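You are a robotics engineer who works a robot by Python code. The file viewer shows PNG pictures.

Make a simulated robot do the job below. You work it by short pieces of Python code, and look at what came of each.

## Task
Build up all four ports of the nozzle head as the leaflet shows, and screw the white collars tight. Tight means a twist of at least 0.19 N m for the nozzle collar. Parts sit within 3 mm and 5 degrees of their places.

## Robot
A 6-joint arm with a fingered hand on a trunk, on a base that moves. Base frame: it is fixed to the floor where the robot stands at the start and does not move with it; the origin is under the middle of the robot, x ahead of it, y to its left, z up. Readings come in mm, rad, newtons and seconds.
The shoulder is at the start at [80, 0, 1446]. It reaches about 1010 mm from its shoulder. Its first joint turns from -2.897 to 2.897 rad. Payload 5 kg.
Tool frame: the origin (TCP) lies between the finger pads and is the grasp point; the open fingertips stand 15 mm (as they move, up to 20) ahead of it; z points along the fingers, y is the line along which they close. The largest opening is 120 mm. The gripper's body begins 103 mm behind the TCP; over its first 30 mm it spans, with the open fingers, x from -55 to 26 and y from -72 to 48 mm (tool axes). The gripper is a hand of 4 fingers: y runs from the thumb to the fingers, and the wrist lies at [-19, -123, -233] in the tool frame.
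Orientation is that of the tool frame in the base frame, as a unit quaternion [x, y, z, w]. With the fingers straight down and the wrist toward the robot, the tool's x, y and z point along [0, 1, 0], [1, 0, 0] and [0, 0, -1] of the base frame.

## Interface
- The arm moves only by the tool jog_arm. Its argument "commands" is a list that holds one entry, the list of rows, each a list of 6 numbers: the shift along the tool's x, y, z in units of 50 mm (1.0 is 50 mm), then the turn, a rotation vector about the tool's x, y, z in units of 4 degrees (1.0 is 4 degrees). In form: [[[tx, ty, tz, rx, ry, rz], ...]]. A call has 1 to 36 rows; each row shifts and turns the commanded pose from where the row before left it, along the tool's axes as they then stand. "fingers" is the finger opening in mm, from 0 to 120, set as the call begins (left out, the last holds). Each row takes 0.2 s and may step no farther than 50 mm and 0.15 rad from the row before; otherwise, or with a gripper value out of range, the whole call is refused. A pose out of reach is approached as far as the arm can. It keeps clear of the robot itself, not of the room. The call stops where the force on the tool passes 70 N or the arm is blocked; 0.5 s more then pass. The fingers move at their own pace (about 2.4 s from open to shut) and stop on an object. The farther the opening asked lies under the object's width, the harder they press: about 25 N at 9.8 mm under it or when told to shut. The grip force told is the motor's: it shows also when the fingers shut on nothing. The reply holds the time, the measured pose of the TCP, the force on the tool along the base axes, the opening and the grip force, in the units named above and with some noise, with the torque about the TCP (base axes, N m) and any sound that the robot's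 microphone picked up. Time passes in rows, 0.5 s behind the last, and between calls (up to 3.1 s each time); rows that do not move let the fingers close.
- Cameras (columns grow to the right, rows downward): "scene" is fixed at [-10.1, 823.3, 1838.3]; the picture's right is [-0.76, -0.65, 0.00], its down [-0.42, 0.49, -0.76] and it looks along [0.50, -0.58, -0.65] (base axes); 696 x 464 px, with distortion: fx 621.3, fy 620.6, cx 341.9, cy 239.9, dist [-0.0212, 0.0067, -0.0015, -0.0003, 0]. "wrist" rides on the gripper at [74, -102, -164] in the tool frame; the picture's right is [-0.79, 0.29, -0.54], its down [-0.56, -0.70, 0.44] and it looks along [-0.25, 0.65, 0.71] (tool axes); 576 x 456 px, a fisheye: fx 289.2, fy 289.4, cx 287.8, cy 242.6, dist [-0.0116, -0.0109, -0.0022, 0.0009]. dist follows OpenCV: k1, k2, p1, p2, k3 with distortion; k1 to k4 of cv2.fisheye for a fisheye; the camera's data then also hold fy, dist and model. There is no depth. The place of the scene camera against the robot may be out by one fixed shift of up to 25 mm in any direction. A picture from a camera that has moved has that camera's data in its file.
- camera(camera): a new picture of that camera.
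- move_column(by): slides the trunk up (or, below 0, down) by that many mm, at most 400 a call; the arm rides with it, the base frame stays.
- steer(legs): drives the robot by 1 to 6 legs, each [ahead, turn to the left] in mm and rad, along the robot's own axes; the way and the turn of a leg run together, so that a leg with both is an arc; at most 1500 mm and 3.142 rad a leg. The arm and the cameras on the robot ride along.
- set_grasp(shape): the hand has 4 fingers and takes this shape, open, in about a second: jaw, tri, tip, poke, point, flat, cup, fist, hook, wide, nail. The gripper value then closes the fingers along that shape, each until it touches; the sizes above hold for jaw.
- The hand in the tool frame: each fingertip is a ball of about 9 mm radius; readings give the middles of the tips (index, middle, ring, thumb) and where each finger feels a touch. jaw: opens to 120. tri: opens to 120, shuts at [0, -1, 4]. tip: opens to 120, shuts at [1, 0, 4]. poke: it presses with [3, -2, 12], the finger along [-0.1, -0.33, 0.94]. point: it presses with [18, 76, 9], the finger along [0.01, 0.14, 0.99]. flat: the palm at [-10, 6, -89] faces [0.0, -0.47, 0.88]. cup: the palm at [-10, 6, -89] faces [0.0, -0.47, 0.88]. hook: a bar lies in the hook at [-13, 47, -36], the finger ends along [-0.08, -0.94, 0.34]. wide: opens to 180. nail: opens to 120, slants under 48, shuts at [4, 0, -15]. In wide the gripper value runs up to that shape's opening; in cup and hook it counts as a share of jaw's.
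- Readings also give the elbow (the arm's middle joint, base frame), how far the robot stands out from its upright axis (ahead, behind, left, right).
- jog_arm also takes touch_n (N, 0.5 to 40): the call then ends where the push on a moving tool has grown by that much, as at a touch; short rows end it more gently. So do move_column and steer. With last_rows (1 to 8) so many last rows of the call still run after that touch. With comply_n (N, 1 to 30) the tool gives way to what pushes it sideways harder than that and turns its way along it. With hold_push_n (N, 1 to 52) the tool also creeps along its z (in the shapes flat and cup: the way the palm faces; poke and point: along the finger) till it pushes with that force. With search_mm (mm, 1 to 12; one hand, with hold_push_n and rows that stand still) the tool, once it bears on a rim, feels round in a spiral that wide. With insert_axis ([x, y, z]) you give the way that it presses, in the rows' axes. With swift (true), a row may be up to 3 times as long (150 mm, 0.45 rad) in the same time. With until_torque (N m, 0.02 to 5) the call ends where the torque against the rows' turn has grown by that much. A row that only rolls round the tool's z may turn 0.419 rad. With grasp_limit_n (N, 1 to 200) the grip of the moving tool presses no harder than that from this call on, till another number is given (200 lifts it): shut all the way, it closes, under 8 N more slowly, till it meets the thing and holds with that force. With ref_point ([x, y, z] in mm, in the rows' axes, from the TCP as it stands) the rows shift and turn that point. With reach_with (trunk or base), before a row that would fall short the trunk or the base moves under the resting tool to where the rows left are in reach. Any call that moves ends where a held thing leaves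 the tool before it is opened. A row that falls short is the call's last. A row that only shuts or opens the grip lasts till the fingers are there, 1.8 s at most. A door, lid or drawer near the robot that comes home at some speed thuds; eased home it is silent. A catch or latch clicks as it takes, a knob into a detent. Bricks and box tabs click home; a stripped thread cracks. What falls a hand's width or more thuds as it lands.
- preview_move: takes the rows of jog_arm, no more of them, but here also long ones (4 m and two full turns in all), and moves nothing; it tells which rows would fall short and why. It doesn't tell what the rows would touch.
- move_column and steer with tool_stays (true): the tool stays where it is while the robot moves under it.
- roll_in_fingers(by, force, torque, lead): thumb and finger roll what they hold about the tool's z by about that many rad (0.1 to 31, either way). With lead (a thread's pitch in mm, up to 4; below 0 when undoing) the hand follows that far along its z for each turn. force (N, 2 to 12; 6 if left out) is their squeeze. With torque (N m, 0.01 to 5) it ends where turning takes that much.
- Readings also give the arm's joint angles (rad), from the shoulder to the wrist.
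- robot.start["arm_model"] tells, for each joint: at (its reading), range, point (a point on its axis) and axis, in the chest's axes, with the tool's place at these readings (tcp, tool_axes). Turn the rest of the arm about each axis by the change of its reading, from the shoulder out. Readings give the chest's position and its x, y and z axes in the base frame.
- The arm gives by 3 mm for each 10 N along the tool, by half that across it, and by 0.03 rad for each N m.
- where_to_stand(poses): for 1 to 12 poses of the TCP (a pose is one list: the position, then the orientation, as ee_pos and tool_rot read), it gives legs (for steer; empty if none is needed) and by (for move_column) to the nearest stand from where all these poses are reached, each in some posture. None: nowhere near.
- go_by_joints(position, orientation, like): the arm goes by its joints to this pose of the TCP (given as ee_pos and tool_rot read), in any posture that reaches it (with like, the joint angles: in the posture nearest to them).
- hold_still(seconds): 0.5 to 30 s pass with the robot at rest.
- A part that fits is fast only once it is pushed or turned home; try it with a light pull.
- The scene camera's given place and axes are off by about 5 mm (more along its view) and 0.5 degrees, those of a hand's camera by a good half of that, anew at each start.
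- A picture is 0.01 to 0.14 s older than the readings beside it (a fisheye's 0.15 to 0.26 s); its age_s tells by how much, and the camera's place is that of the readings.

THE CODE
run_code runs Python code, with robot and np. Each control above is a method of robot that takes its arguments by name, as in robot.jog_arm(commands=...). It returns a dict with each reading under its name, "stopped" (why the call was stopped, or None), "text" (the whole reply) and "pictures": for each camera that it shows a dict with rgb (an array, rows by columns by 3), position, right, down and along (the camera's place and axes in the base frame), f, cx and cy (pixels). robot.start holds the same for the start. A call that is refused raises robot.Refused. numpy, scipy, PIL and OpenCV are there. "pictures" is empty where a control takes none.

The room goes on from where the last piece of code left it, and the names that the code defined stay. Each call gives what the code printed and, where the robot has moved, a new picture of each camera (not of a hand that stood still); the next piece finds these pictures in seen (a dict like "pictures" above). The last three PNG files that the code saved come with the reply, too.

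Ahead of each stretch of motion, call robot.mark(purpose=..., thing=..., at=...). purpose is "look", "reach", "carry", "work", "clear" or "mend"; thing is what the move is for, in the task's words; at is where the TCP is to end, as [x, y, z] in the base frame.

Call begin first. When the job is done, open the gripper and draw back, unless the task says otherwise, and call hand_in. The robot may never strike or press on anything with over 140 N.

Request:
begin()

```text
The code runs in /workdir/runs/start0.
clock: 0.0
ee_pos: [509.2, -502.2, 1188.9]
tool_rot: [0.707, 0.707, 0.0, 0.0]
contact_force: [-0.6, -0.3, 0.0]
moment: [0.0, -0.01, -0.06]
width: 119.7
gripper_force: 0.0
shape: jaw
fingertips: [[8.8, 68.4, 4.0], [-13.4, 69.5, 5.1], [-36.3, 68.8, 0.5], [0.0, -68.9, 1.8]]
joint angles: [1.04, 0.866, 0.0, 1.482, 0.585, -1.92, -0.714]
elbow: [250.4, -290.2, 1210.1]
trunk travel left (down, up): [-725.0, 115.0]
robot x, y, heading: [2.6, -3.1, -0.004]
stands out: [601.0, 296.0, 338.0, 578.0]
chest position: [0.9, -0.7, 1445.4]
chest axes: [[1.0, 0.0, -0.0001], [0.0, 1.0, 0.0002], [0.0001, -0.0002, 1.0]]
at 0 s; pictures: scene, wrist
```

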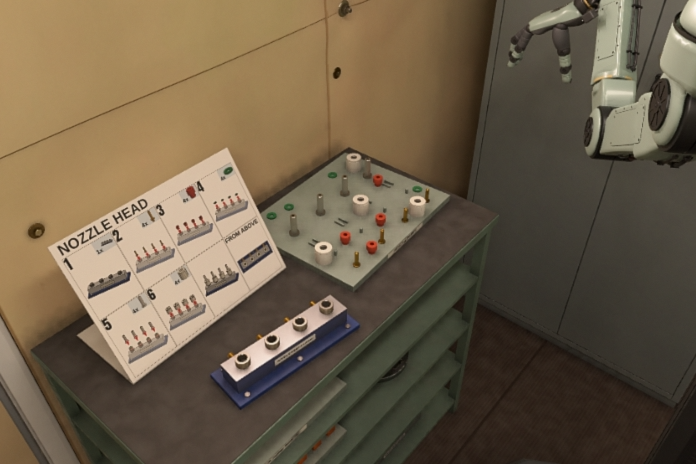

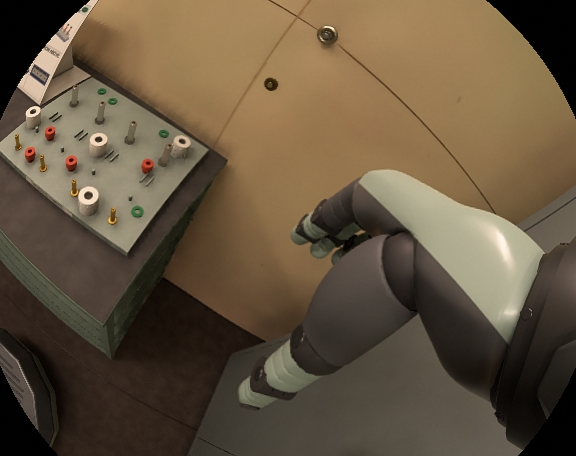

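```python
import cv2, os, json
from PIL import Image
print(robot.start.keys())
for k,v in robot.start.items():
    if k!='pictures': print(k, v)
for c,p in robot.start['pictures'].items():
    print(c, {k:v for k,v in p.items() if k!='rgb'}, p['rgb'].shape)
def crop(img, box, s, name):
    x0,y0,x1,y1=box
    im=cv2.resize(np.ascontiguousarray(img[y0:y1,x0:x1]),None,fx=s,fy=s,interpolation=cv2.INTER_CUBIC)
    Image.fromarray(im).save(name)
S0=robot.start['pictures']['scene']; W0=robot.start['pictures']['wrist']
crop(S0['rgb'],(40,140,300,390),5,'a.png')
crop(S0['rgb'],(250,135,460,300),6,'b.png')
crop(W0['rgb'],(0,60,230,270),5,'c.png')
print(os.listdir('.'))
```

```text
dict_keys(['stopped', 'text', 'clock', 'ee_pos', 'tool_rot', 'contact_force', 'moment', 'width', 'gripper_force', 'shape', 'fingertips', 'joint angles', 'elbow', 'trunk travel left (down, up)', 'robot x, y, heading', 'stands out', 'chest position', 'chest axes', 'pictures', 'arm_model'])
stopped None
text clock: 0.0
ee_pos: [509.2, -502.2, 1188.9]
tool_rot: [0.707, 0.707, 0.0, 0.0]
contact_force: [-0.6, -0.3, 0.0]
moment: [0.0, -0.01, -0.06]
width: 119.7
gripper_force: 0.0
shape: jaw
fingertips: [[8.8, 68.4, 4.0], [-13.4, 69.5, 5.1], [-36.3, 68.8, 0.5], [0.0, -68.9, 1.8]]
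joint angles: [1.04, 0.866, 0.0, 1.482, 0.585, -1.92, -0.714]
elbow: [250.4, -290.2, 1210.1]
trunk travel left (down, up): [-725.0, 115.0]
robot x, y, heading: [2.6, -3.1, -0.004]
stands out: [601.0, 296.0, 338.0, 578.0]
chest position: [0.9, -0.7, 1445.4]
chest axes: [[1.0, 0.0, -0.0001], [0.0, 1.0, 0.0002], [0.0001, -0.0002, 1.0]]
clock 0.0
ee_pos [509.2, -502.2, 1188.9]
tool_rot [0.707, 0.707, 0.0, 0.0]
contact_force [-0.6, -0.3, 0.0]
moment [0.0, -0.01, -0.06]
width 119.7
gripper_force 0.0
shape jaw
fingertips [[8.8, 68.4, 4.0], [-13.4, 69.5, 5.1], [-36.3, 68.8, 0.5], [0.0, -68.9, 1.8]]
joint angles [1.04, 0.866, 0.0, 1.482, 0.585, -1.92, -0.714]
elbow [250.4, -290.2, 1210.1]
trunk travel left (down, up) [-725.0, 115.0]
robot x, y, heading [2.6, -3.1, -0.004]
stands out [601.0, 296.0, 338.0, 578.0]
chest position [0.9, -0.7, 1445.4]
chest axes [[1.0, 0.0, -0.0001], [0.0, 1.0, 0.0002], [0.0001, -0.0002, 1.0]]
arm_model {'at': [1.04074, 0.86586, 0.0, 1.48126, 0.58556, -1.92039, -0.71419], 'range': [[-2.86234, 2.86234], [-1.15192, 2.16421], [0.0, 0.0], [0.03491, 2.56563], [-2.86234, 2.86234], [-2.00713, 2.00713], [-3.00197, 3.00197]], 'point': [[79.9, 0.3, 105.1], [79.9, 0.3, 0.1], [126.9, -80.0, -79.1], [249.4, -288.9, -234.2], [302.3, -379.3, -185.6], [385.7, -521.5, -23.6], [427.8, -521.5, -79.5]], 'axis': [[0.0001, -0.0002, -1.0], [-0.8628, -0.5056, 0.0], [0.0, 0.0, 0.0], [-0.8628, -0.5056, 0.0], [0.3607, -0.6154, 0.7008], [-0.5232, -0.7555, -0.3942], [0.6018, -0.0001, -0.7986]], 'slides': [False, False, False, False, False, False, False], 'tcp': [508.6, -502.1, -256.6], 'tool_axes': [[0.0001, 1.0, -0.0001], [1.0, -0.0001, 0.0], [0.0, -0.0001, -1.0]]}
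scene {'position': array([ -10.1,  823.3, 1838.3]), 'right': array([-0.7567, -0.6538,  0.    ]), 'down': array([-0.4238,  0.4905, -0.7614]), 'along': array([ 0.4978, -0.5762, -0.6483]), 'f': 621.3, 'cx': 341.9, 'cy': 239.9, 'fy': 620.6, 'dist': array([-0.0212,  0.0067, -0.0015, -0.0003,  0.    ]), 'model': 'radial', 'age_s': 0.045} (464, 696, 3)
wrist {'position': array([ 407.2, -430.7, 1351.7]), 'right': array([ 0.2885, -0.7904,  0.5403]), 'down': array([-0.7006, -0.559 , -0.4435]), 'along': array([ 0.6525, -0.2505, -0.7151]), 'f': 289.2, 'cx': 287.8, 'cy': 242.6, 'fy': 289.4, 'dist': array([-0.0116, -0.0109, -0.0022,  0.0009]), 'model': 'fisheye', 'age_s': 0.226} (456, 576, 3)
['now.json', '.link', '.new', 'a.png', '.mark', 'c.png', '.shown', 'printed.txt', 'pics', 'b.png']
at 0 s; pictures: a.png, b.png, c.png
```

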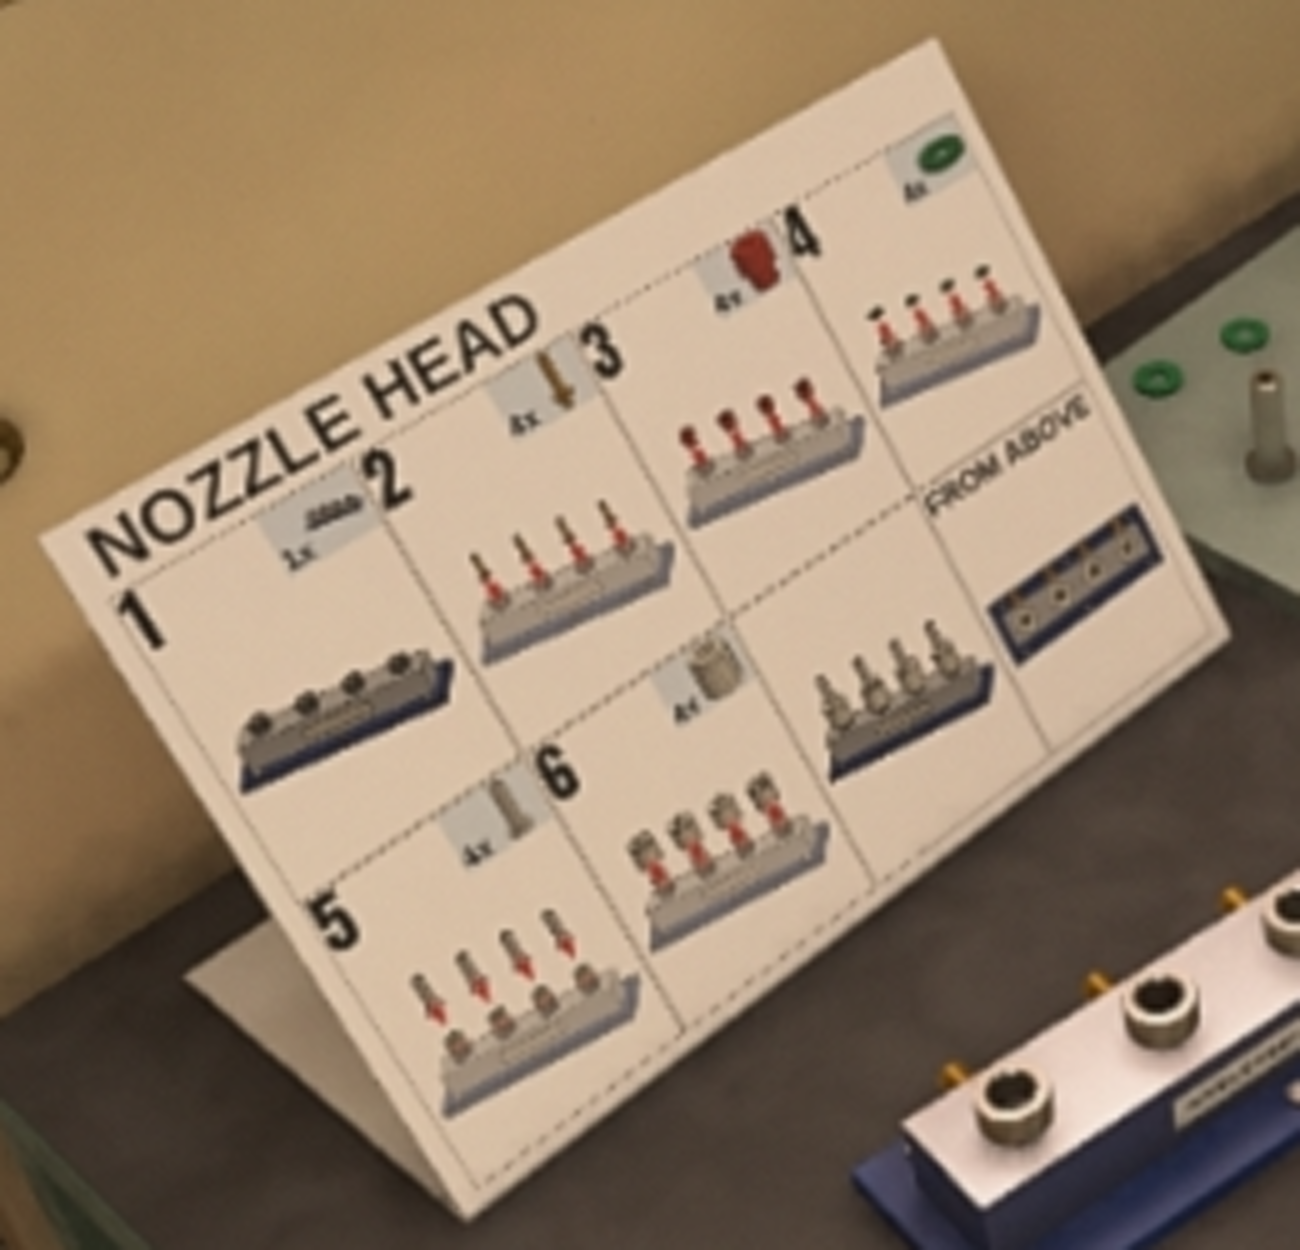

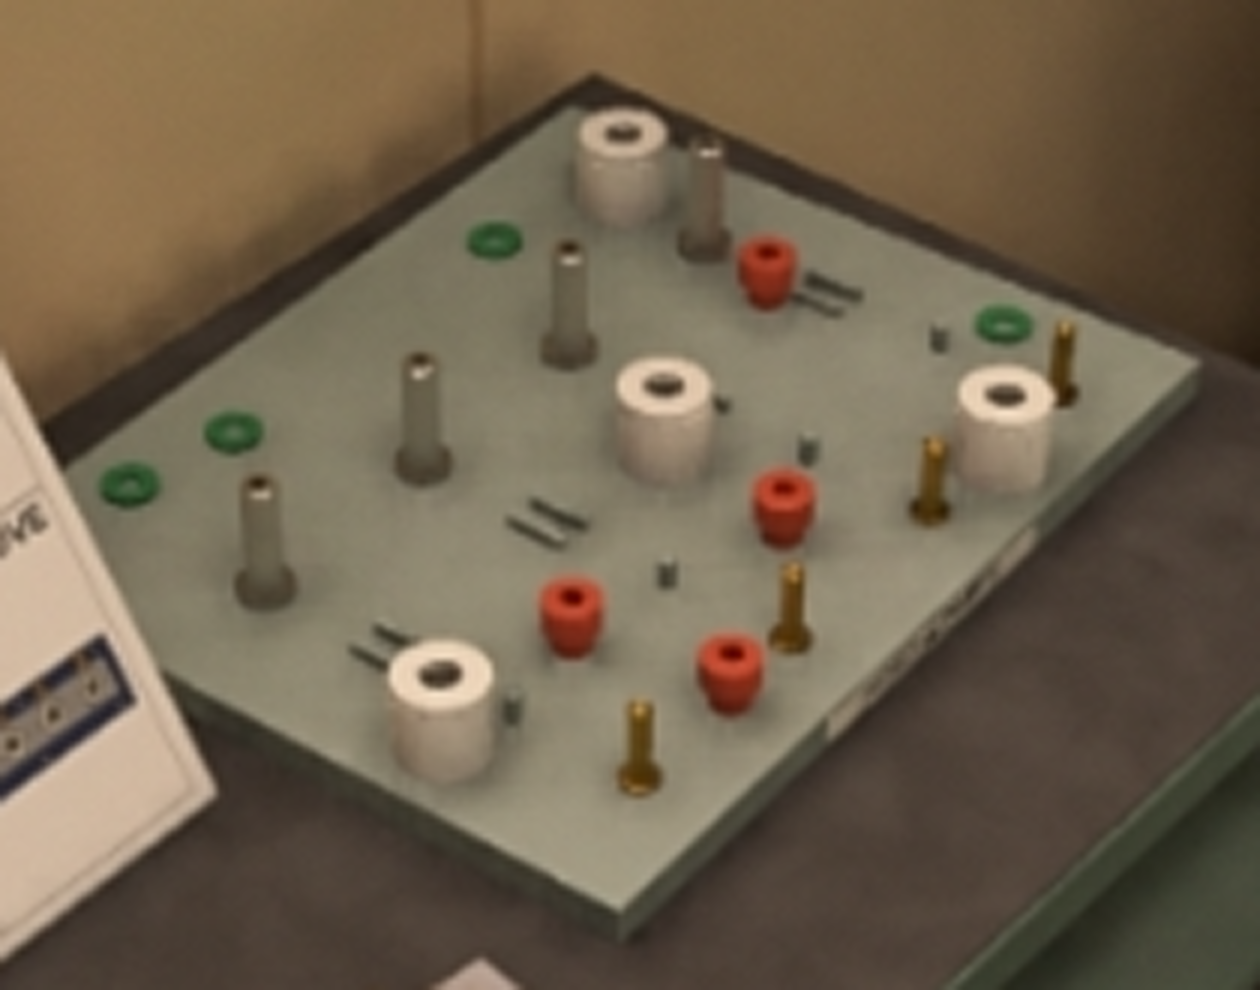

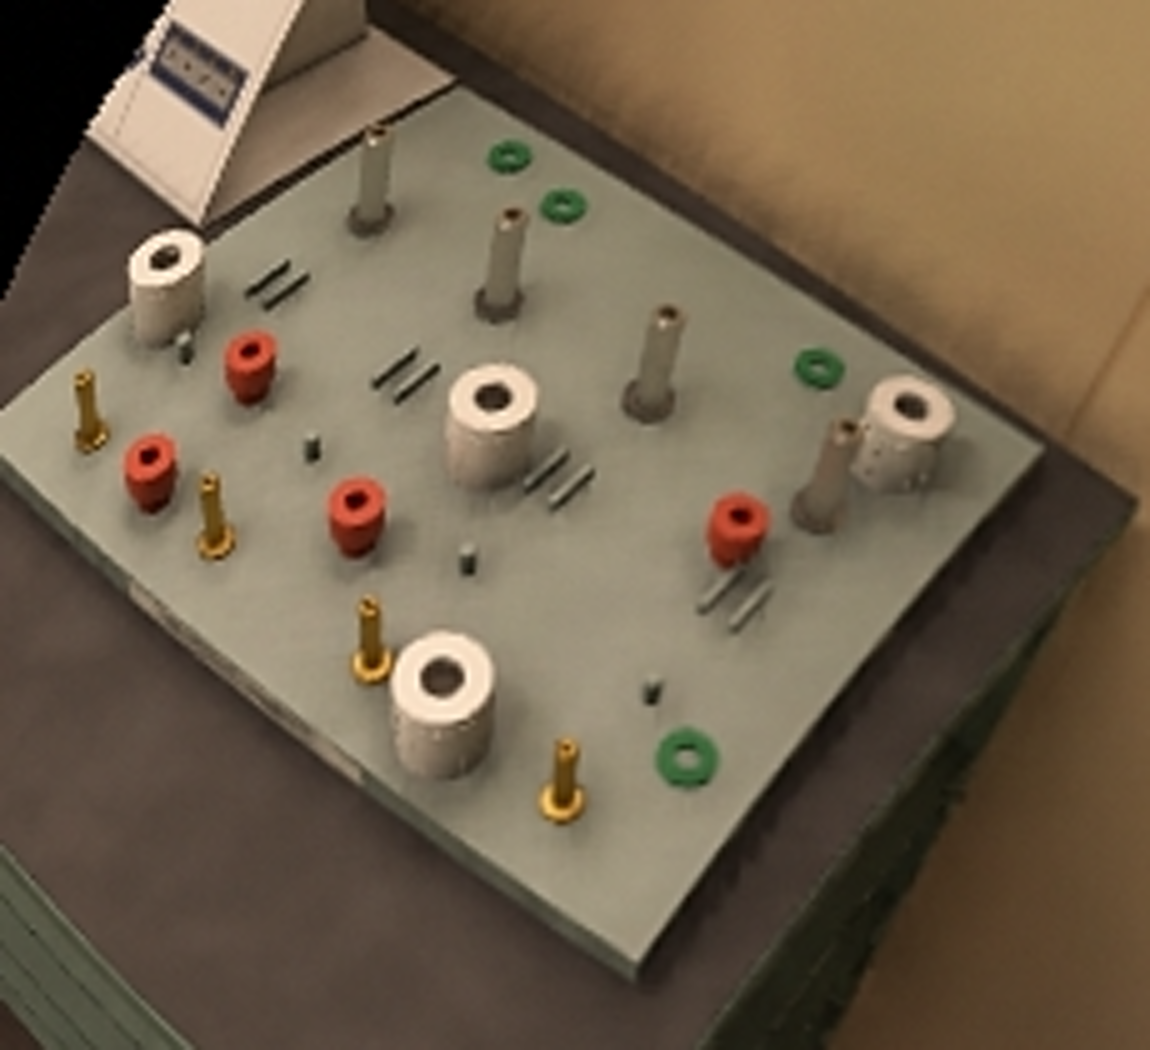

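```python
from scipy.spatial.transform import Rotation as Rot
from scipy.optimize import least_squares
import time
np.set_printoptions(precision=2, suppress=True, linewidth=160)
def snap(cam,n=6):
    ps=[robot.camera(camera=cam) for i in range(n)]
    p=dict(ps[-1]['pictures'][cam])
    p['f32']=np.mean([q['pictures'][cam]['rgb'].astype(np.float32) for q in ps],0)
    p['rgb']=np.clip(p['f32']+.5,0,255).astype(np.uint8)
    for k in ['position','right','down','along']:
        p[k]=np.mean([q['pictures'][cam][k] for q in ps],0)
    p['read']={k:v for k,v in ps[-1].items() if k!='pictures'}
    return p
def camR(p):
    R=np.array([p['right'],p['down'],p['along']]).T
    u,s,vt=np.linalg.svd(R); return u@vt
def Kof(p): return np.array([[p['f'],0,p['cx']],[0,p['fy'],p['cy']],[0,0,1.]])
def proj(p,X):
    X=np.atleast_2d(np.array(X,float)); Xc=(X-p['position'])@camR(p)
    if p['model']=='fisheye':
        r=np.hypot(Xc[:,0],Xc[:,1]); th=np.arctan2(r,Xc[:,2]); k=p['dist']
        td=th*(1+k[0]*th**2+k[1]*th**4+k[2]*th**6+k[3]*th**8)
        return np.c_[p['f']*td*Xc[:,0]/np.maximum(r,1e-9)+p['cx'],p['fy']*td*Xc[:,1]/np.maximum(r,1e-9)+p['cy']]
    uv,_=cv2.projectPoints(Xc,np.zeros(3),np.zeros(3),Kof(p),np.array(p['dist']))
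    return uv.reshape(-1,2)
def ray(p,uv):
    uv=np.atleast_2d(np.array(uv,float))
    if p['model']=='fisheye':
        x=(uv[:,0]-p['cx'])/p['f']; y=(uv[:,1]-p['cy'])/p['fy']; td=np.hypot(x,y); th=td.copy(); k=p['dist']
        for i in range(20): th=td/(1+k[0]*th**2+k[1]*th**4+k[2]*th**6+k[3]*th**8)
        d=np.c_[np.sin(th)*x/np.maximum(td,1e-9),np.sin(th)*y/np.maximum(td,1e-9),np.cos(th)]
    else:
        n=cv2.undistortPoints(uv.reshape(-1,1,2),Kof(p),np.array(p['dist'])).reshape(-1,2)
        d=np.c_[n,np.ones(len(n))]; d/=np.linalg.norm(d,axis=1)[:,None]
    return d@camR(p).T
def onz(p,uv,z):
    d=ray(p,uv); t=(z-p['position'][2])/d[:,2]
    return p['position']+d*t[:,None]
def tri(obs):
    A=np.zeros((3,3)); b=np.zeros(3)
    for p,uv in obs:
        d=ray(p,uv)[0]; M=np.eye(3)-np.outer(d,d); A+=M; b+=M@p['position']
    X=np.linalg.solve(A,b)
    return X,[proj(p,X)[0]-np.array(uv) for p,uv in obs]
t=time.time()
S1=snap('scene',12); W1=snap('wrist',12)
print(time.time()-t, S1['read']['clock'], W1['read']['clock'])
print(W1['read']['text'])
# crop coordinates -> pixel
def cb(x,y): return (250+(x+.5)/6-.5,135+(y+.5)/6-.5)
def cc(x,y): return (0+(x+.5)/5-.5,60+(y+.5)/5-.5)
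pairs={'colA':((440,675),(165,257)),'colB':((663,385),(492,397)),'colC':((1004,394),(442,677)),'colD':((622,133),(910,405)),
'red1':((572,597),(251,350)),'red2':((731,653),(150,456)),'red3':((784,488),(357,499)),'red4':((767,252),(741,514)),
'ring1':((129,484),(509,157)),'ring2':((233,431),(563,205)),'ring3':((494,241),(819,368)),'ring4':((1004,324),(687,757)),
'noz1':((259,484),(377,131)),'noz2':((420,361),(513,214)),'noz3':((569,248),(669,314)),'noz4':((709,143),(848,428)),
'pin1':((640,706),(84,376)),'pin2':((793,570),(209,480)),'pin3':((935,443),(369,603)),'pin4':((1066,327),(567,746)),
'corner':((1198,362),(636,962))}
for k,(a,b) in pairs.items():
    X,e=tri([(S1,cb(*a)),(W1,cc(*b))]); print(k,X,e)
crop(S1['rgb'],(40,140,300,390),5,'a.png')
crop(S1['rgb'],(200,280,370,415),7,'b.png')
```

```text
Traceback (most recent call last):
  File "code2", line 48, in <module>
    print(time.time()-t, S1['read']['clock'], W1['read']['clock'])
                         ~~~~~~~~~~^^^^^^^^^
KeyError: 'clock'
at 0 s; pictures: none, as the robot has not moved
```

```python
print(W1['read'])
def cb(x,y): return (250+(x+.5)/6-.5,135+(y+.5)/6-.5)
def cc(x,y): return (0+(x+.5)/5-.5,60+(y+.5)/5-.5)
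pairs={'colA':((440,675),(165,257)),'colB':((663,385),(492,397)),'colC':((1004,394),(442,677)),'colD':((622,133),(910,405)),
'red1':((572,597),(251,350)),'red2':((731,653),(150,456)),'red3':((784,488),(357,499)),'red4':((767,252),(741,514)),
'ring1':((129,484),(509,157)),'ring2':((233,431),(563,205)),'ring3':((494,241),(819,368)),'ring4':((1004,324),(687,757)),
'noz1':((259,484),(377,131)),'noz2':((420,361),(513,214)),'noz3':((569,248),(669,314)),'noz4':((709,143),(848,428)),
'pin1':((640,706),(84,376)),'pin2':((793,570),(209,480)),'pin3':((935,443),(369,603)),'pin4':((1066,327),(567,746)),
'corner':((1198,362),(636,962))}
for k,(a,b) in pairs.items():
    X,e=tri([(S1,cb(*a)),(W1,cc(*b))]); print(k,X,e)
crop(S1['rgb'],(40,140,300,390),5,'a.png')
crop(S1['rgb'],(200,280,370,415),7,'b.png')
print(W1['position'],W0['position'])
```

```text
{'stopped': None, 'text': 'taken', 'taken': ''}
colA [698.5   58.69 920.78] [array([2.73, 3.2 ]), array([ 2.37, -3.75])]
colB [ 747.7  -132.56  921.61] [array([2.83, 3.61]), array([ 3.1 , -4.75])]
colC [ 636.21 -217.1   925.03] [array([3.43, 3.19]), array([ 3.15, -5.9 ])]
colD [ 882.61 -265.57  919.75] [array([2.2 , 3.82]), array([ 3.26, -4.23])]
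red1 [698.99 -18.07 909.55] [array([2.81, 3.2 ]), array([ 2.54, -4.1 ])]
red2 [630.91 -32.23 910.75] [array([3.13, 3.03]), array([ 2.53, -4.49])]
red3 [ 677.17 -123.68  911.27] [array([2.98, 3.16]), array([ 2.79, -4.76])]
red4 [ 784.15 -247.77  910.11] [array([2.67, 3.61]), array([ 3.23, -4.84])]
ring1 [904.52  24.   882.8 ] [array([2.21, 3.55]), array([ 2.42, -3.23])]
ring2 [896.97 -29.27 883.36] [array([2.16, 3.46]), array([ 2.47, -3.31])]
ring3 [ 905.89 -204.85  883.17] [array([2.17, 3.62]), array([ 2.87, -3.8 ])]
ring4 [ 690.44 -297.29  890.4 ] [array([3.16, 3.16]), array([ 3.  , -5.48])]
noz1 [813.73  36.63 937.71] [array([2.32, 3.5 ]), array([ 2.53, -3.49])]
noz2 [820.17 -63.42 937.59] [array([2.31, 3.57]), array([ 2.81, -3.85])]
noz3 [ 825.3  -162.61  937.83] [array([2.4 , 3.78]), array([ 3.2 , -4.37])]
noz4 [ 830.07 -262.11  938.78] [array([2.35, 3.8 ]), array([ 3.41, -4.61])]
pin1 [630.08  23.41 921.8 ] [array([3.07, 3.08]), array([ 2.44, -4.23])]
pin2 [634.9  -74.7  922.77] [array([3.1 , 3.05]), array([ 2.68, -4.73])]
pin3 [ 639.51 -173.06  924.6 ] [array([3.12, 3.  ]), array([ 2.87, -5.22])]
pin4 [ 644.18 -271.49  925.6 ] [array([3.16, 2.96]), array([ 3.  , -5.67])]
corner [ 612.   -331.22  890.34] [array([3.6 , 2.74]), array([ 2.73, -6.14])]
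[ 407.2 -430.7 1351.7] [ 407.2 -430.7 1351.7]
at 0 s; pictures: a.png, b.png
```

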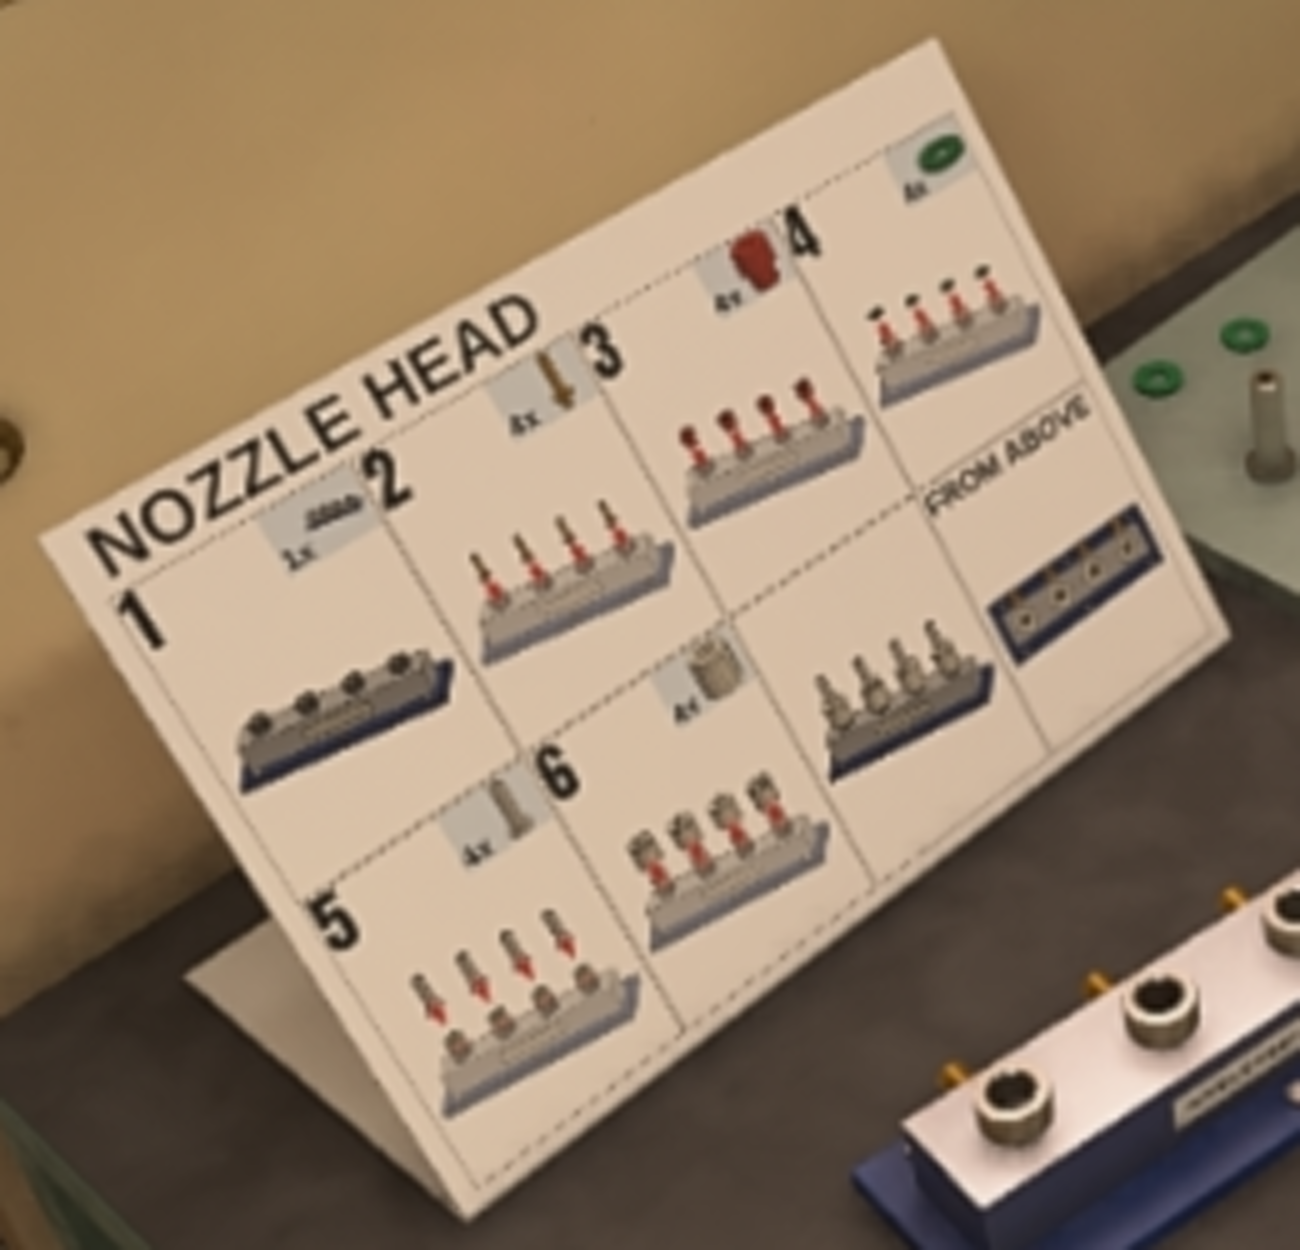

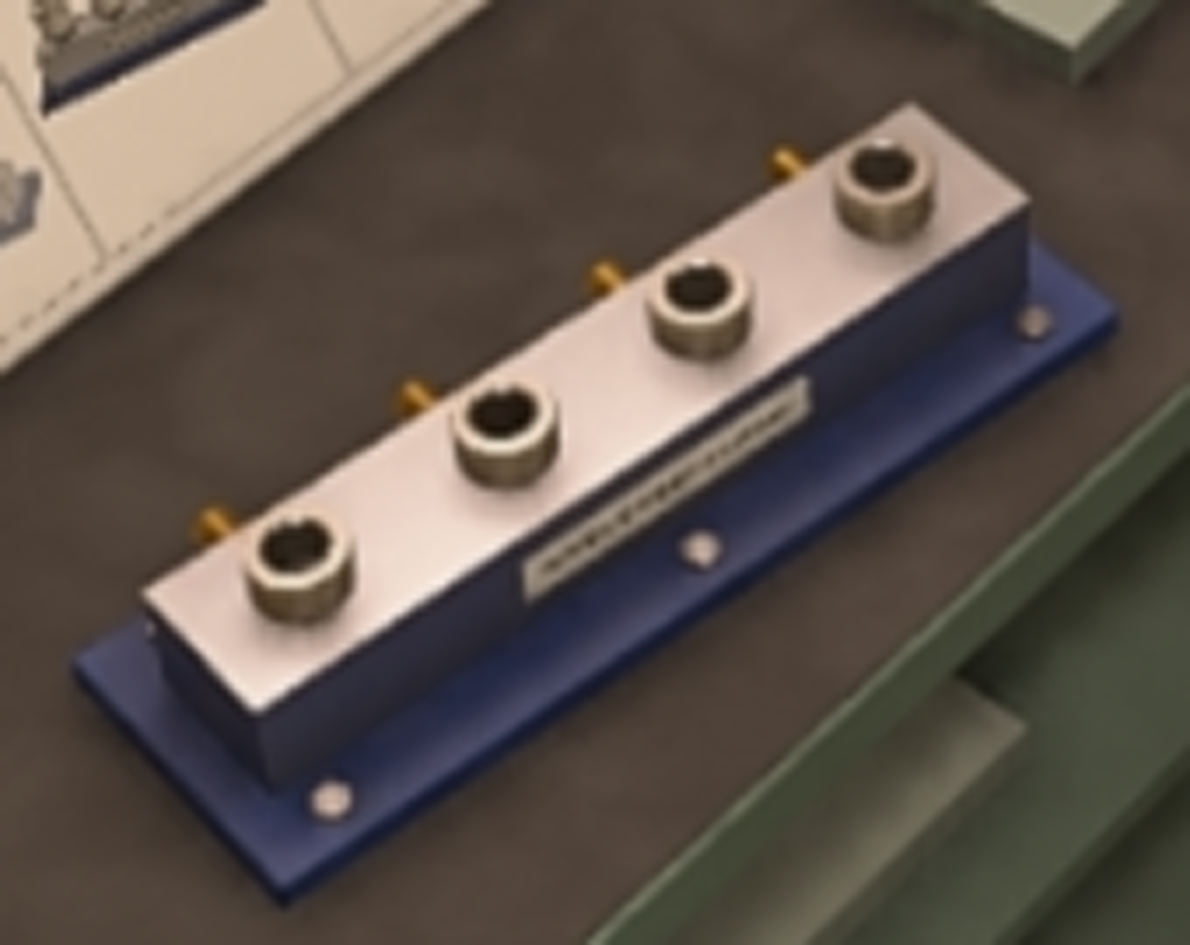

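```python
def pose(r): return np.array(r['ee_pos'],float), Rot.from_quat(r['tool_rot']).as_matrix()
P0,R0=pose(robot.start)
tips=np.array(robot.start['fingertips'])@R0.T+P0
def show(p,box,s,name,pts=None,circ=None,gamma=1.0,grid=0):
    x0,y0,x1,y1=[int(v) for v in box]
    src=p['f32'] if 'f32' in p else p['rgb'].astype(np.float32)
    M=np.array([[s,0,(-x0+.5)*s-.5],[0,s,(-y0+.5)*s-.5]],float)
    im=cv2.warpAffine(src,M,(int((x1-x0)*s),int((y1-y0)*s)),flags=cv2.INTER_CUBIC)
    im=(255*np.clip(im/255,0,1)**gamma).astype(np.uint8).copy()
    T=lambda uv:((np.atleast_2d(uv)-[x0,y0]+.5)*s-.5)
    if grid:
        for u in range((x0//grid+1)*grid,x1,grid):
            a=T([u,y0])[0]; cv2.line(im,(int(round(a[0])),0),(int(round(a[0])),8),(255,255,0),1); cv2.putText(im,str(u),(int(a[0])-12,20),0,.4,(255,255,0),1)
        for v in range((y0//grid+1)*grid,y1,grid):
            a=T([x0,v])[0]; cv2.line(im,(0,int(round(a[1]))),(8,int(round(a[1]))),(255,255,0),1); cv2.putText(im,str(v),(10,int(a[1])+4),0,.4,(255,255,0),1)
    if pts is not None:
        for q in T(pts): cv2.drawMarker(im,(int(round(q[0])),int(round(q[1]))),(0,255,255),cv2.MARKER_CROSS,9,1)
    if circ is not None:
        for c in circ: cv2.polylines(im,[np.round(T(c)*16).astype(np.int32)],True,(0,255,255),1,cv2.LINE_AA,4)
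    if name: Image.fromarray(im).save(name)
    return im
def ballout(p,C,r):
    d=C-p['position']; L=np.linalg.norm(d); d=d/L; a=np.cross(d,[0,0,1]); a/=np.linalg.norm(a); b=np.cross(d,a)
    t=np.linspace(0,2*np.pi,40); rr=r*np.sqrt(1-(r/L)**2)
    return proj(p,C-d*r*r/L+rr*(np.outer(np.cos(t),a)+np.outer(np.sin(t),b)))
show(S1,(490,0,620,100),9,'a.png',circ=[ballout(S1,t,9) for t in tips],grid=10,gamma=.7)
show(W1,(210,190,390,430),5,'b.png',circ=[ballout(W1,t,9) for t in tips],grid=10,gamma=.7)
print(proj(S1,tips),proj(W1,tips),proj(W1,P0))
```

```text
[[516.75  72.92]
 [520.77  70.13]
 [525.97  65.3 ]
 [572.72  88.29]] [[297.91 230.43]
 [317.25 244.61]
 [339.59 257.18]
 [249.95 391.3 ]] [[284.95 300.43]]
at 0 s; pictures: a.png, b.png
```

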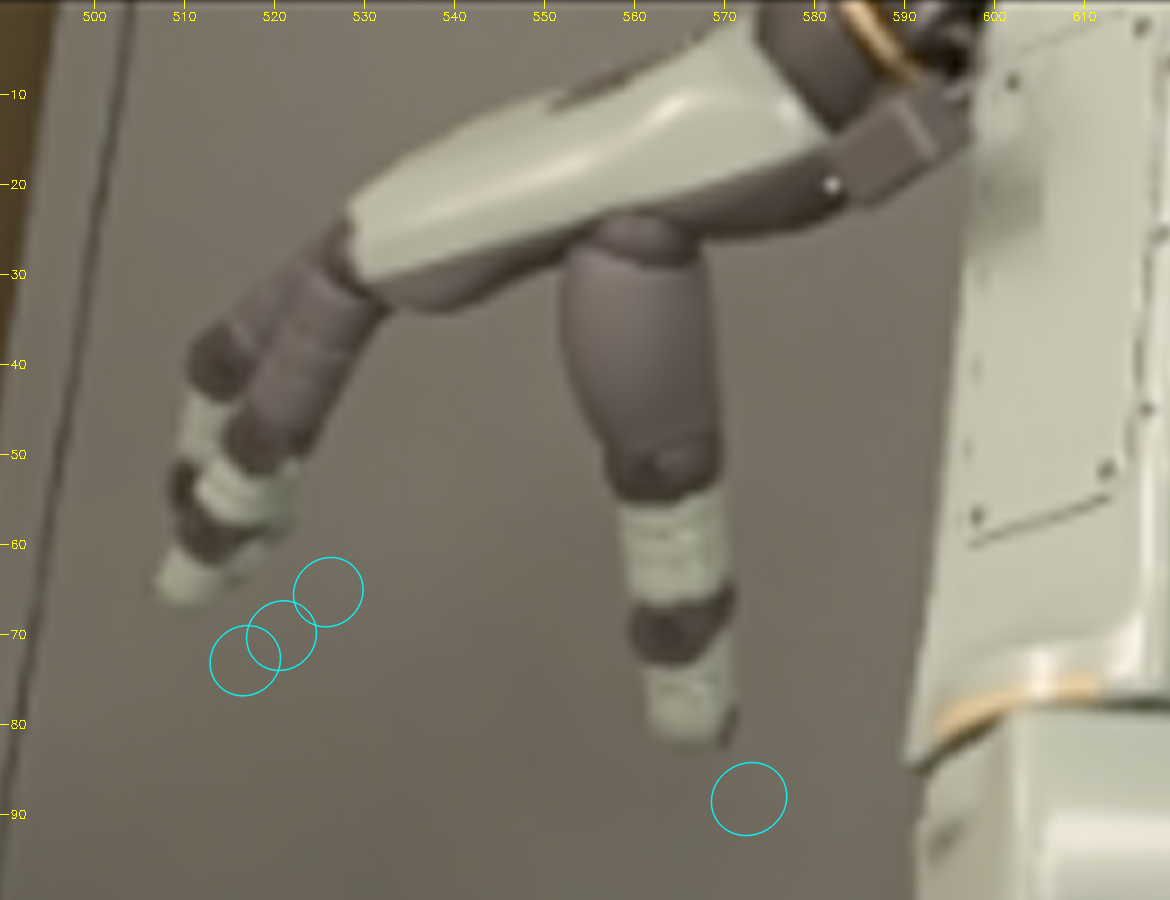

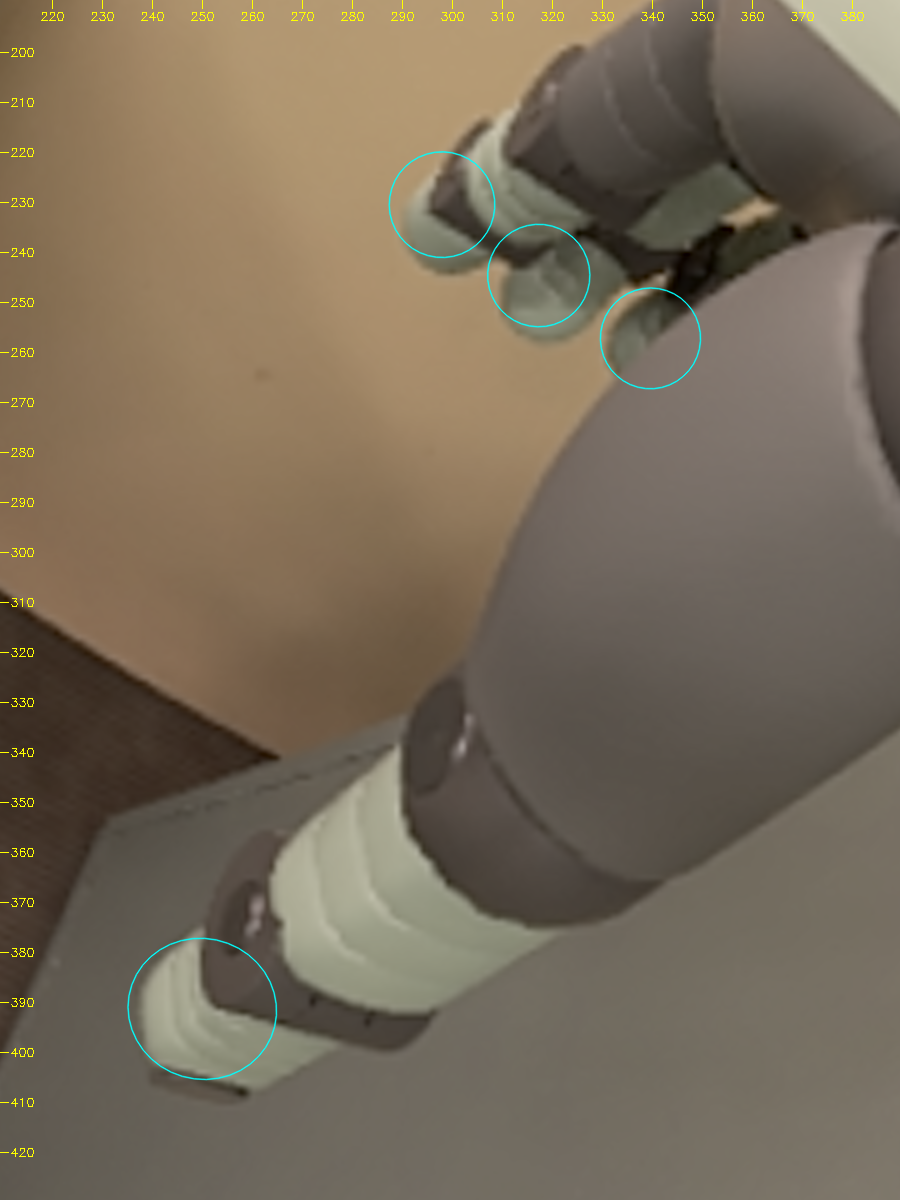

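```python
def corr(p,x):
    q=dict(p); R=camR(p); q['position']=p['position']+R@x[:3]; R2=R@Rot.from_rotvec(x[3:6]).as_matrix()
    q['right'],q['down'],q['along']=R2.T; return q
names=list(pairs)
X0=np.array([tri([(S1,cb(*pairs[k][0])),(W1,cc(*pairs[k][1]))])[0] for k in names])
def res(x):
    S=corr(S1,x[:6]); W=corr(W1,x[6:12]); X=x[12:].reshape(-1,3); r=[]
    r+=list(((proj(S,X)-[cb(*pairs[k][0]) for k in names])/.3).ravel())
    r+=list(((proj(W,X)-[cc(*pairs[k][1]) for k in names])/.3).ravel())
    r+=list(((proj(S,tips[[0,3]])-[[510.3,63],[566,78]])/1.).ravel())
    r+=list(((proj(W,tips[[0,1,3]])-[[299.5,234.5],[319,248.5],[251.5,394]])/1.).ravel())
    r+=list(x[:3]/15)+list(x[3:6]/.009)+list(x[6:9]/2.5)+list(x[9:12]/.005)
    for g in ['col','red','ring','noz','pin']:
        z=np.array([X[i,2] for i,k in enumerate(names) if k.startswith(g)]); r+=list((z-z.mean())/.3)
    return np.array(r)
sol=least_squares(res,np.r_[np.zeros(12),X0.ravel()],x_scale='jac')
print(sol.cost, sol.x[:3],sol.x[3:6]*1000,sol.x[6:9],sol.x[9:12]*1000)
PT=dict(zip(names,sol.x[12:].reshape(-1,3)))
for k in names: print(k,PT[k])
xS=sol.x[:6].copy(); xW=sol.x[6:12].copy()
S=corr(S1,xS)
def cd(x,y): return (200+(x+.5)/7-.5,280+(y+.5)/7-.5)
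for z in [920,935,950]:
    print(z,onz(S,[cd(297,548),cd(503,413),cd(697,286),cd(883,166)],z))
print('tray corner',onz(S,[cb(622,908),cb(622,940)],PT['corner'][2]))
# vertical edges
def height(p,top,bot,zb):
    B=onz(p,bot,zb)[0]; zs=np.arange(zb,zb+300,.1); e=np.linalg.norm(proj(p,np.c_[np.full_like(zs,B[0]),np.full_like(zs,B[1]),zs])-top,axis=1); return B,zs[e.argmin()]-zb,e.min()
print(height(S,cb(622,908),cb(622,940),870))
print(height(S,cd(258,710),cd(272,795),878))
print('leaflet',onz(S,[(133,383.5),(286,267)],870), 'table',onz(S,[(30,349),(348,147),(499,214),(250,447)],870))
```

```text
7.862817308078722 [ 7.56 10.84  4.73] [-3.6   2.13 11.04] [-0.45 -2.08 -1.5 ] [ 3.71 -3.7  -1.72]
colA [689.16  62.74 918.01]
colB [ 737.81 -128.67  917.98]
colC [ 628.08 -212.31  917.97]
colD [ 869.54 -261.66  918.01]
red1 [689.76 -13.7  906.18]
red2 [622.31 -26.91 906.17]
red3 [ 668.52 -118.95  906.2 ]
red4 [ 773.83 -243.77  906.2 ]
ring1 [892.3   26.37 882.57]
ring2 [884.87 -26.59 882.59]
ring3 [ 892.63 -201.09  882.52]
ring4 [ 682.66 -293.06  882.64]
noz1 [802.9   39.11 935.96]
noz2 [808.85 -60.53 935.88]
noz3 [ 813.53 -159.32  935.86]
noz4 [ 818.28 -258.33  935.95]
pin1 [621.29  28.58 917.95]
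pin2 [626.31 -69.5  917.93]
pin3 [ 631.51 -168.03  918.02]
pin4 [ 636.56 -267.    917.96]
corner [ 605.19 -327.28  879.61]
920 [[596.09 391.31 920.  ]
 [587.46 323.74 920.  ]
 [578.79 256.4  920.  ]
 [569.52 188.62 920.  ]]
935 [[585.93 398.41 935.  ]
 [577.44 331.96 935.  ]
 [568.92 265.73 935.  ]
 [559.8  199.08 935.  ]]
950 [[575.77 405.52 950.  ]
 [567.43 340.19 950.  ]
 [559.05 275.07 950.  ]
 [550.08 209.53 950.  ]]
tray corner [[584.25  83.72 879.61]
 [573.98  96.16 879.61]]
(array([579.99,  88.81, 870.  ]), np.float64(16.200000000003683), np.float64(0.038829752921135725))
(array([569.32, 431.34, 878.  ]), np.float64(36.300000000008254), np.float64(0.37476461568105074))
leaflet [[741.51 541.25 870.  ]
 [745.02 126.95 870.  ]] table [[ 967.77  624.51  870.  ]
 [ 960.54 -348.73  870.  ]
 [ 473.42 -350.72  870.  ]
 [ 477.16  490.53  870.  ]]
at 0 s; pictures: none, as the robot has not moved
```

```python
RD=np.array([[0,1,0],[1,0,0],[0,0,-1.]]).T
def Ryaw(deg): return Rot.from_euler('z',deg,degrees=True).as_matrix()@RD
last=robot.start
LOG=[]
def brief(r):
    P,R=pose(r); e=Rot.from_matrix(R@RD.T).as_rotvec(degrees=True)
    s=f"t={r['clock']} P={P} rot={e} F={r['contact_force']} M={r['moment']} w={r['width']} g={r['gripper_force']} stop={r['stopped']}"
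    known=('clock','ee_pos','tool_rot','contact_force','moment','width','gripper_force','shape','elbow','trunk travel','robot x','stands out','chest','joint angles')
    ex=[l for l in r['text'].split('\n') if not l.startswith(known)]
    print(s); print('   ',' | '.join(ex))
def upd(r,quiet=False):
    global last
    last=r; LOG.append({k:v for k,v in r.items() if k!='pictures'})
    if not quiet: brief(r)
    return r
def rows_from(P,R,poses):
    rows=[]
    for Pn,Rn in poses:
        rows.append([float(v) for v in np.r_[R.T@(Pn-P)/50, Rot.from_matrix(R.T@Rn).as_rotvec(degrees=True)/4]]); P,R=Pn,Rn
    return rows
def plan(P,R,wps,R1=None,v=42,acc=16,vend=None,blend=25):
    # smooth path through the waypoints with rounded corners; v, acc in mm per row
    pts=[np.array(P,float)]+[np.array(w,float) for w in wps]
    path=[pts[0]]
    for i in range(1,len(pts)-1):
        a,b,c=pts[i-1],pts[i],pts[i+1]; la,lc=np.linalg.norm(b-a),np.linalg.norm(c-b); d=min(blend,la*.45,lc*.45)
        p0=b+(a-b)/max(la,1e-6)*d; p2=b+(c-b)/max(lc,1e-6)*d
        for t in np.linspace(0,1,10): path.append((1-t)**2*p0+2*t*(1-t)*b+t*t*p2)
    path.append(pts[-1]); path=np.array(path)
    s=np.r_[0,np.cumsum(np.linalg.norm(np.diff(path,axis=0),axis=1))]; L=s[-1]
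    R1=R if R1 is None else R1; rv=Rot.from_matrix(R1@R.T).as_rotvec(); ang=np.linalg.norm(rv)
    for n in range(1,37):
        k=np.arange(n); w=np.minimum(np.minimum((k+.7)*acc,(n-k-.3)*acc),v)
        if w.sum()>=L and (w.max()/w.sum())*ang<=.13: break
    u=np.cumsum(w)/w.sum()
    return [(np.array([np.interp(t*L,s,path[:,j]) for j in range(3)]),Rot.from_rotvec(rv*t).as_matrix()@R) for t in u]
def go(wps,R1=None,v=42,acc=16,blend=25,still=0,quiet=False,**kw):
    P,R=pose(last); wps=np.atleast_2d(np.array(wps,float))
    rows=rows_from(P,R,plan(P,R,wps,R1,v,acc,blend=blend))+[[0.]*6]*still
    return upd(robot.jog_arm(commands=[rows],**kw),quiet)
def prev(seq):
    P,R=pose(last); r=robot.preview_move(commands=[rows_from(P,R,[(np.array(p,float),Rr) for p,Rr in seq])]); print(r['text'])
prev([((636,-267,910),RD),((636,-267,1000),RD),((567,191,1000),RD),((594,393,930),RD),((594,393,1030),RD),((892,26,885),RD),((893,-201,885),RD),((870,-262,905),RD),((683,-293,885),RD)])
```

```text
would fall short: row 6, 7, 8 (row 6: the arm is stretched; short by 18.0 mm and 0.0 rad; another posture of the arm reaches the last pose; with reach_with the robot looks for a place from which the rows are in reach)
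fingertips at the last pose, as now bent (base frame): [[750.0, -285.0, 881.0], [751.0, -307.0, 880.0], [751.0, -329.0, 885.0], [613.0, -293.0, 883.0]]
at 0 s; pictures: scene, wrist
```

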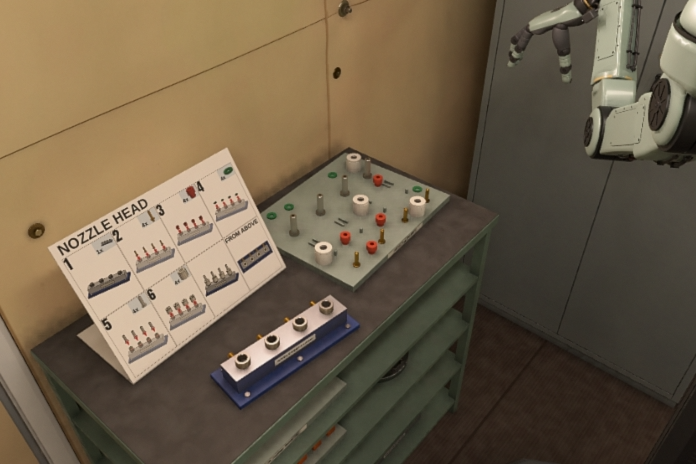

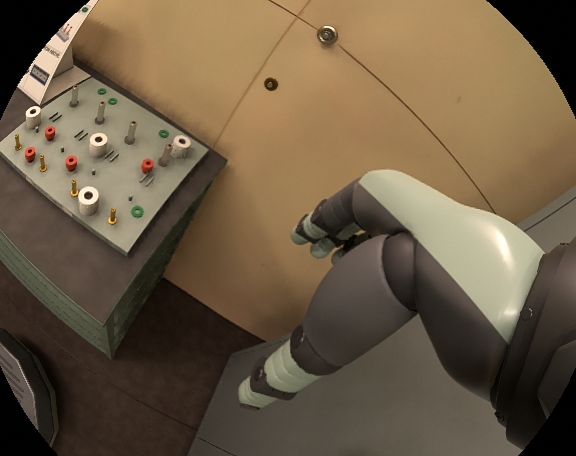

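```python
AM=robot.start['arm_model']; q0=np.array(AM['at']); AX=np.array(AM['axis']); PP=np.array(AM['point']); RG=np.array(AM['range'])
def fk(q,chest):
    R=np.eye(3); t=np.zeros(3); pts=[]
    for i in range(7):
        pts.append(R@PP[i]+t+chest)
        if i==2: continue
        Ri=Rot.from_rotvec(AX[i]/np.linalg.norm(AX[i])*(q[i]-q0[i])).as_matrix()
        t=t+R@(PP[i]-Ri@PP[i]); R=R@Ri
    return R@np.array(AM['tcp'])+t+chest, R@np.array(AM['tool_axes']).T, np.array(pts)
def ik(P,R,chest,qs):
    def f(x):
        q=np.insert(x,2,0); p,r,_=fk(q,chest); return np.r_[p-P,300*Rot.from_matrix(r@R.T).as_rotvec()]
    s=least_squares(f,np.delete(qs,2)); return np.insert(s.x,2,0),np.linalg.norm(s.fun)
def chain(seq,chest,q=None,verbose=True):
    q=np.array(last['joint angles']) if q is None else q; P,R,_=fk(q,chest); out=[]
    for Pn,Rn in seq:
        Pn=np.array(Pn,float); mm=9; rv=Rot.from_matrix(Rn@R.T).as_rotvec(); m5=9
        for t in np.linspace(0,1,9)[1:]:
            q,e=ik(P+(Pn-P)*t,Rot.from_rotvec(rv*t).as_matrix()@R,chest,q)
            mg=np.delete(np.minimum(q-RG[:,0],RG[:,1]-q),2); mm=min(mm,mg.min()); m5=min(m5,abs(q[5]))
        P,R=Pn,Rn; out.append(q)
        if verbose: print(Pn,q,'err %.1f margin %.2f minq5 %.2f'%(e,mm,m5),'elbow',fk(q,chest)[2][3].round())
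    return out
seq=[((636,-267,1000),RD),((636,-267,910),RD),((621,28,1000),RD),((567,191,1040),RD),((594,393,930),RD),((594,393,1040),RD),((892,26,885),RD),((893,-201,885),RD),((870,-262,905),RD),((683,-293,885),RD)]
for dz in [0,-60,-120]:
    print(dz); chain(seq,np.array([.9,-.7,1445.4+dz]))
```

```text
0
[ 636. -267. 1000.] [ 0.58  0.43  0.    1.67  0.34 -1.55 -0.49] err 0.0 margin 0.11 minq5 1.55 elbow [ 253. -114. 1092.]
[ 636. -267.  910.] [ 0.58  0.37  0.    1.5   0.35 -1.33 -0.57] err 0.0 margin 0.49 minq5 1.33 elbow [ 233. -101. 1079.]
[ 621.   28. 1000.] [-0.02  0.21  0.    2.01 -0.01 -1.58  0.02] err 0.0 margin 0.42 minq5 1.36 elbow [ 205.    2. 1056.]
[ 567.  191. 1040.] [-0.44  0.24  0.    2.12 -0.26 -1.75  0.31] err 0.0 margin 0.25 minq5 1.60 elbow [ 203.   57. 1059.]
[594. 393. 930.] [-0.76  0.43  0.    1.46 -0.44 -1.41  0.73] err 0.0 margin 0.29 minq5 1.41 elbow [ 229.  142. 1092.]
[ 594.  393. 1040.] [-0.76  0.53  0.    1.64 -0.43 -1.66  0.61] err 0.0 margin 0.34 minq5 1.44 elbow [ 253.  164. 1113.]
[892.  26. 885.] [-0.01  1.03  0.    0.21 -0.01 -0.58  0.02] err 9.9 margin 0.17 minq5 0.58 elbow [ 449.    4. 1268.]
[ 893. -201.  885.] [ 0.3   1.04  0.    0.21  0.3  -0.58 -0.49] err 37.7 margin 0.17 minq5 0.58 elbow [ 434. -111. 1271.]
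[ 870. -262.  905.] [ 0.39  1.06  0.    0.21  0.37 -0.65 -0.61] err 29.8 margin 0.17 minq5 0.59 elbow [ 427. -144. 1281.]
[ 683. -293.  885.] [ 0.58  0.5   0.    1.21  0.36 -1.18 -0.62] err 0.0 margin 0.17 minq5 0.67 elbow [ 274. -126. 1107.]
-60
[ 636. -267. 1000.] [ 0.58  0.5   0.    1.75  0.34 -1.69 -0.44] err 0.0 margin 0.10 minq5 1.69 elbow [ 273. -128. 1048.]
[ 636. -267.  910.] [ 0.58  0.41  0.    1.62  0.34 -1.48 -0.52] err 0.0 margin 0.34 minq5 1.48 elbow [ 245. -109. 1027.]
[ 621.   28. 1000.] [-0.02  0.3   0.    2.09 -0.01 -1.75  0.02] err 0.0 margin 0.25 minq5 1.51 elbow [ 240.    3. 1009.]
[ 567.  191. 1040.] [-0.44  0.35  0.    2.18 -0.28 -1.92  0.26] err 0.0 margin 0.08 minq5 1.78 elbow [ 240.   75. 1016.]
[594. 393. 930.] [-0.76  0.48  0.    1.57 -0.43 -1.55  0.66] err 0.0 margin 0.13 minq5 1.55 elbow [ 240.  152. 1041.]
[ 594.  393. 1040.] [-0.76  0.6   0.    1.71 -0.44 -1.79  0.55] err 0.0 margin 0.22 minq5 1.58 elbow [ 271.  182. 1073.]
[892.  26. 885.] [-0.01  0.94  0.    0.58 -0.01 -0.87  0.01] err 0.0 margin 0.29 minq5 0.87 elbow [ 432.    3. 1176.]
[ 893. -201.  885.] [ 0.31  1.11  0.    0.21  0.28 -0.69 -0.46] err 17.3 margin 0.17 minq5 0.69 elbow [ 446. -116. 1241.]
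[ 870. -262.  905.] [ 0.4   1.14  0.    0.21  0.34 -0.75 -0.57] err 11.1 margin 0.17 minq5 0.70 elbow [ 437. -150. 1251.]
[ 683. -293.  885.] [ 0.58  1.56  0.   -0.94  1.43 -0.34 -1.9 ] err 0.0 margin -0.98 minq5 0.34 elbow [ 422. -223. 1418.]
-120
[ 636. -267. 1000.] [ 0.58  0.59  0.    1.8   0.35 -1.82 -0.4 ] err 0.0 margin 0.08 minq5 1.82 elbow [ 297. -144. 1009.]
[ 636. -267.  910.] [ 0.58  0.47  0.    1.72  0.34 -1.62 -0.47] err 0.0 margin 0.21 minq5 1.62 elbow [ 263. -121.  979.]
[ 621.   28. 1000.] [-0.02  0.42  0.    2.15 -0.01 -1.92  0.01] err 0.0 margin 0.09 minq5 1.66 elbow [281.   4. 969.]
[ 567.  191. 1040.] [-0.44  0.48  0.    2.22 -0.3  -2.08  0.21] err 0.0 margin -0.08 minq5 1.94 elbow [281.  95. 982.]
[594. 393. 930.] [-0.76  0.54  0.    1.66 -0.43 -1.69  0.6 ] err 0.0 margin -0.02 minq5 1.69 elbow [256. 167. 996.]
[ 594.  393. 1040.] [-0.76  0.7   0.    1.74 -0.46 -1.91  0.49] err 0.0 margin 0.10 minq5 1.71 elbow [ 291.  201. 1039.]
[892.  26. 885.] [-0.01  0.92  0.    0.8  -0.01 -1.07  0.01] err 0.0 margin 0.16 minq5 1.07 elbow [ 427.    3. 1108.]
[ 893. -201.  885.] [ 0.31  1.2   0.    0.21  0.26 -0.8  -0.43] err 1.4 margin 0.17 minq5 0.80 elbow [ 455. -120. 1213.]
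[ 870. -262.  905.] [ 0.4   1.32  0.    0.    0.35 -0.74 -0.59] err 0.0 margin -0.03 minq5 0.74 elbow [ 453. -157. 1261.]
[ 683. -293.  885.] [ 0.58  1.69  0.   -1.05  1.35 -0.34 -1.81] err 0.0 margin -1.09 minq5 0.34 elbow [ 416. -218. 1413.]
at 0 s; pictures: none, as the robot has not moved
```

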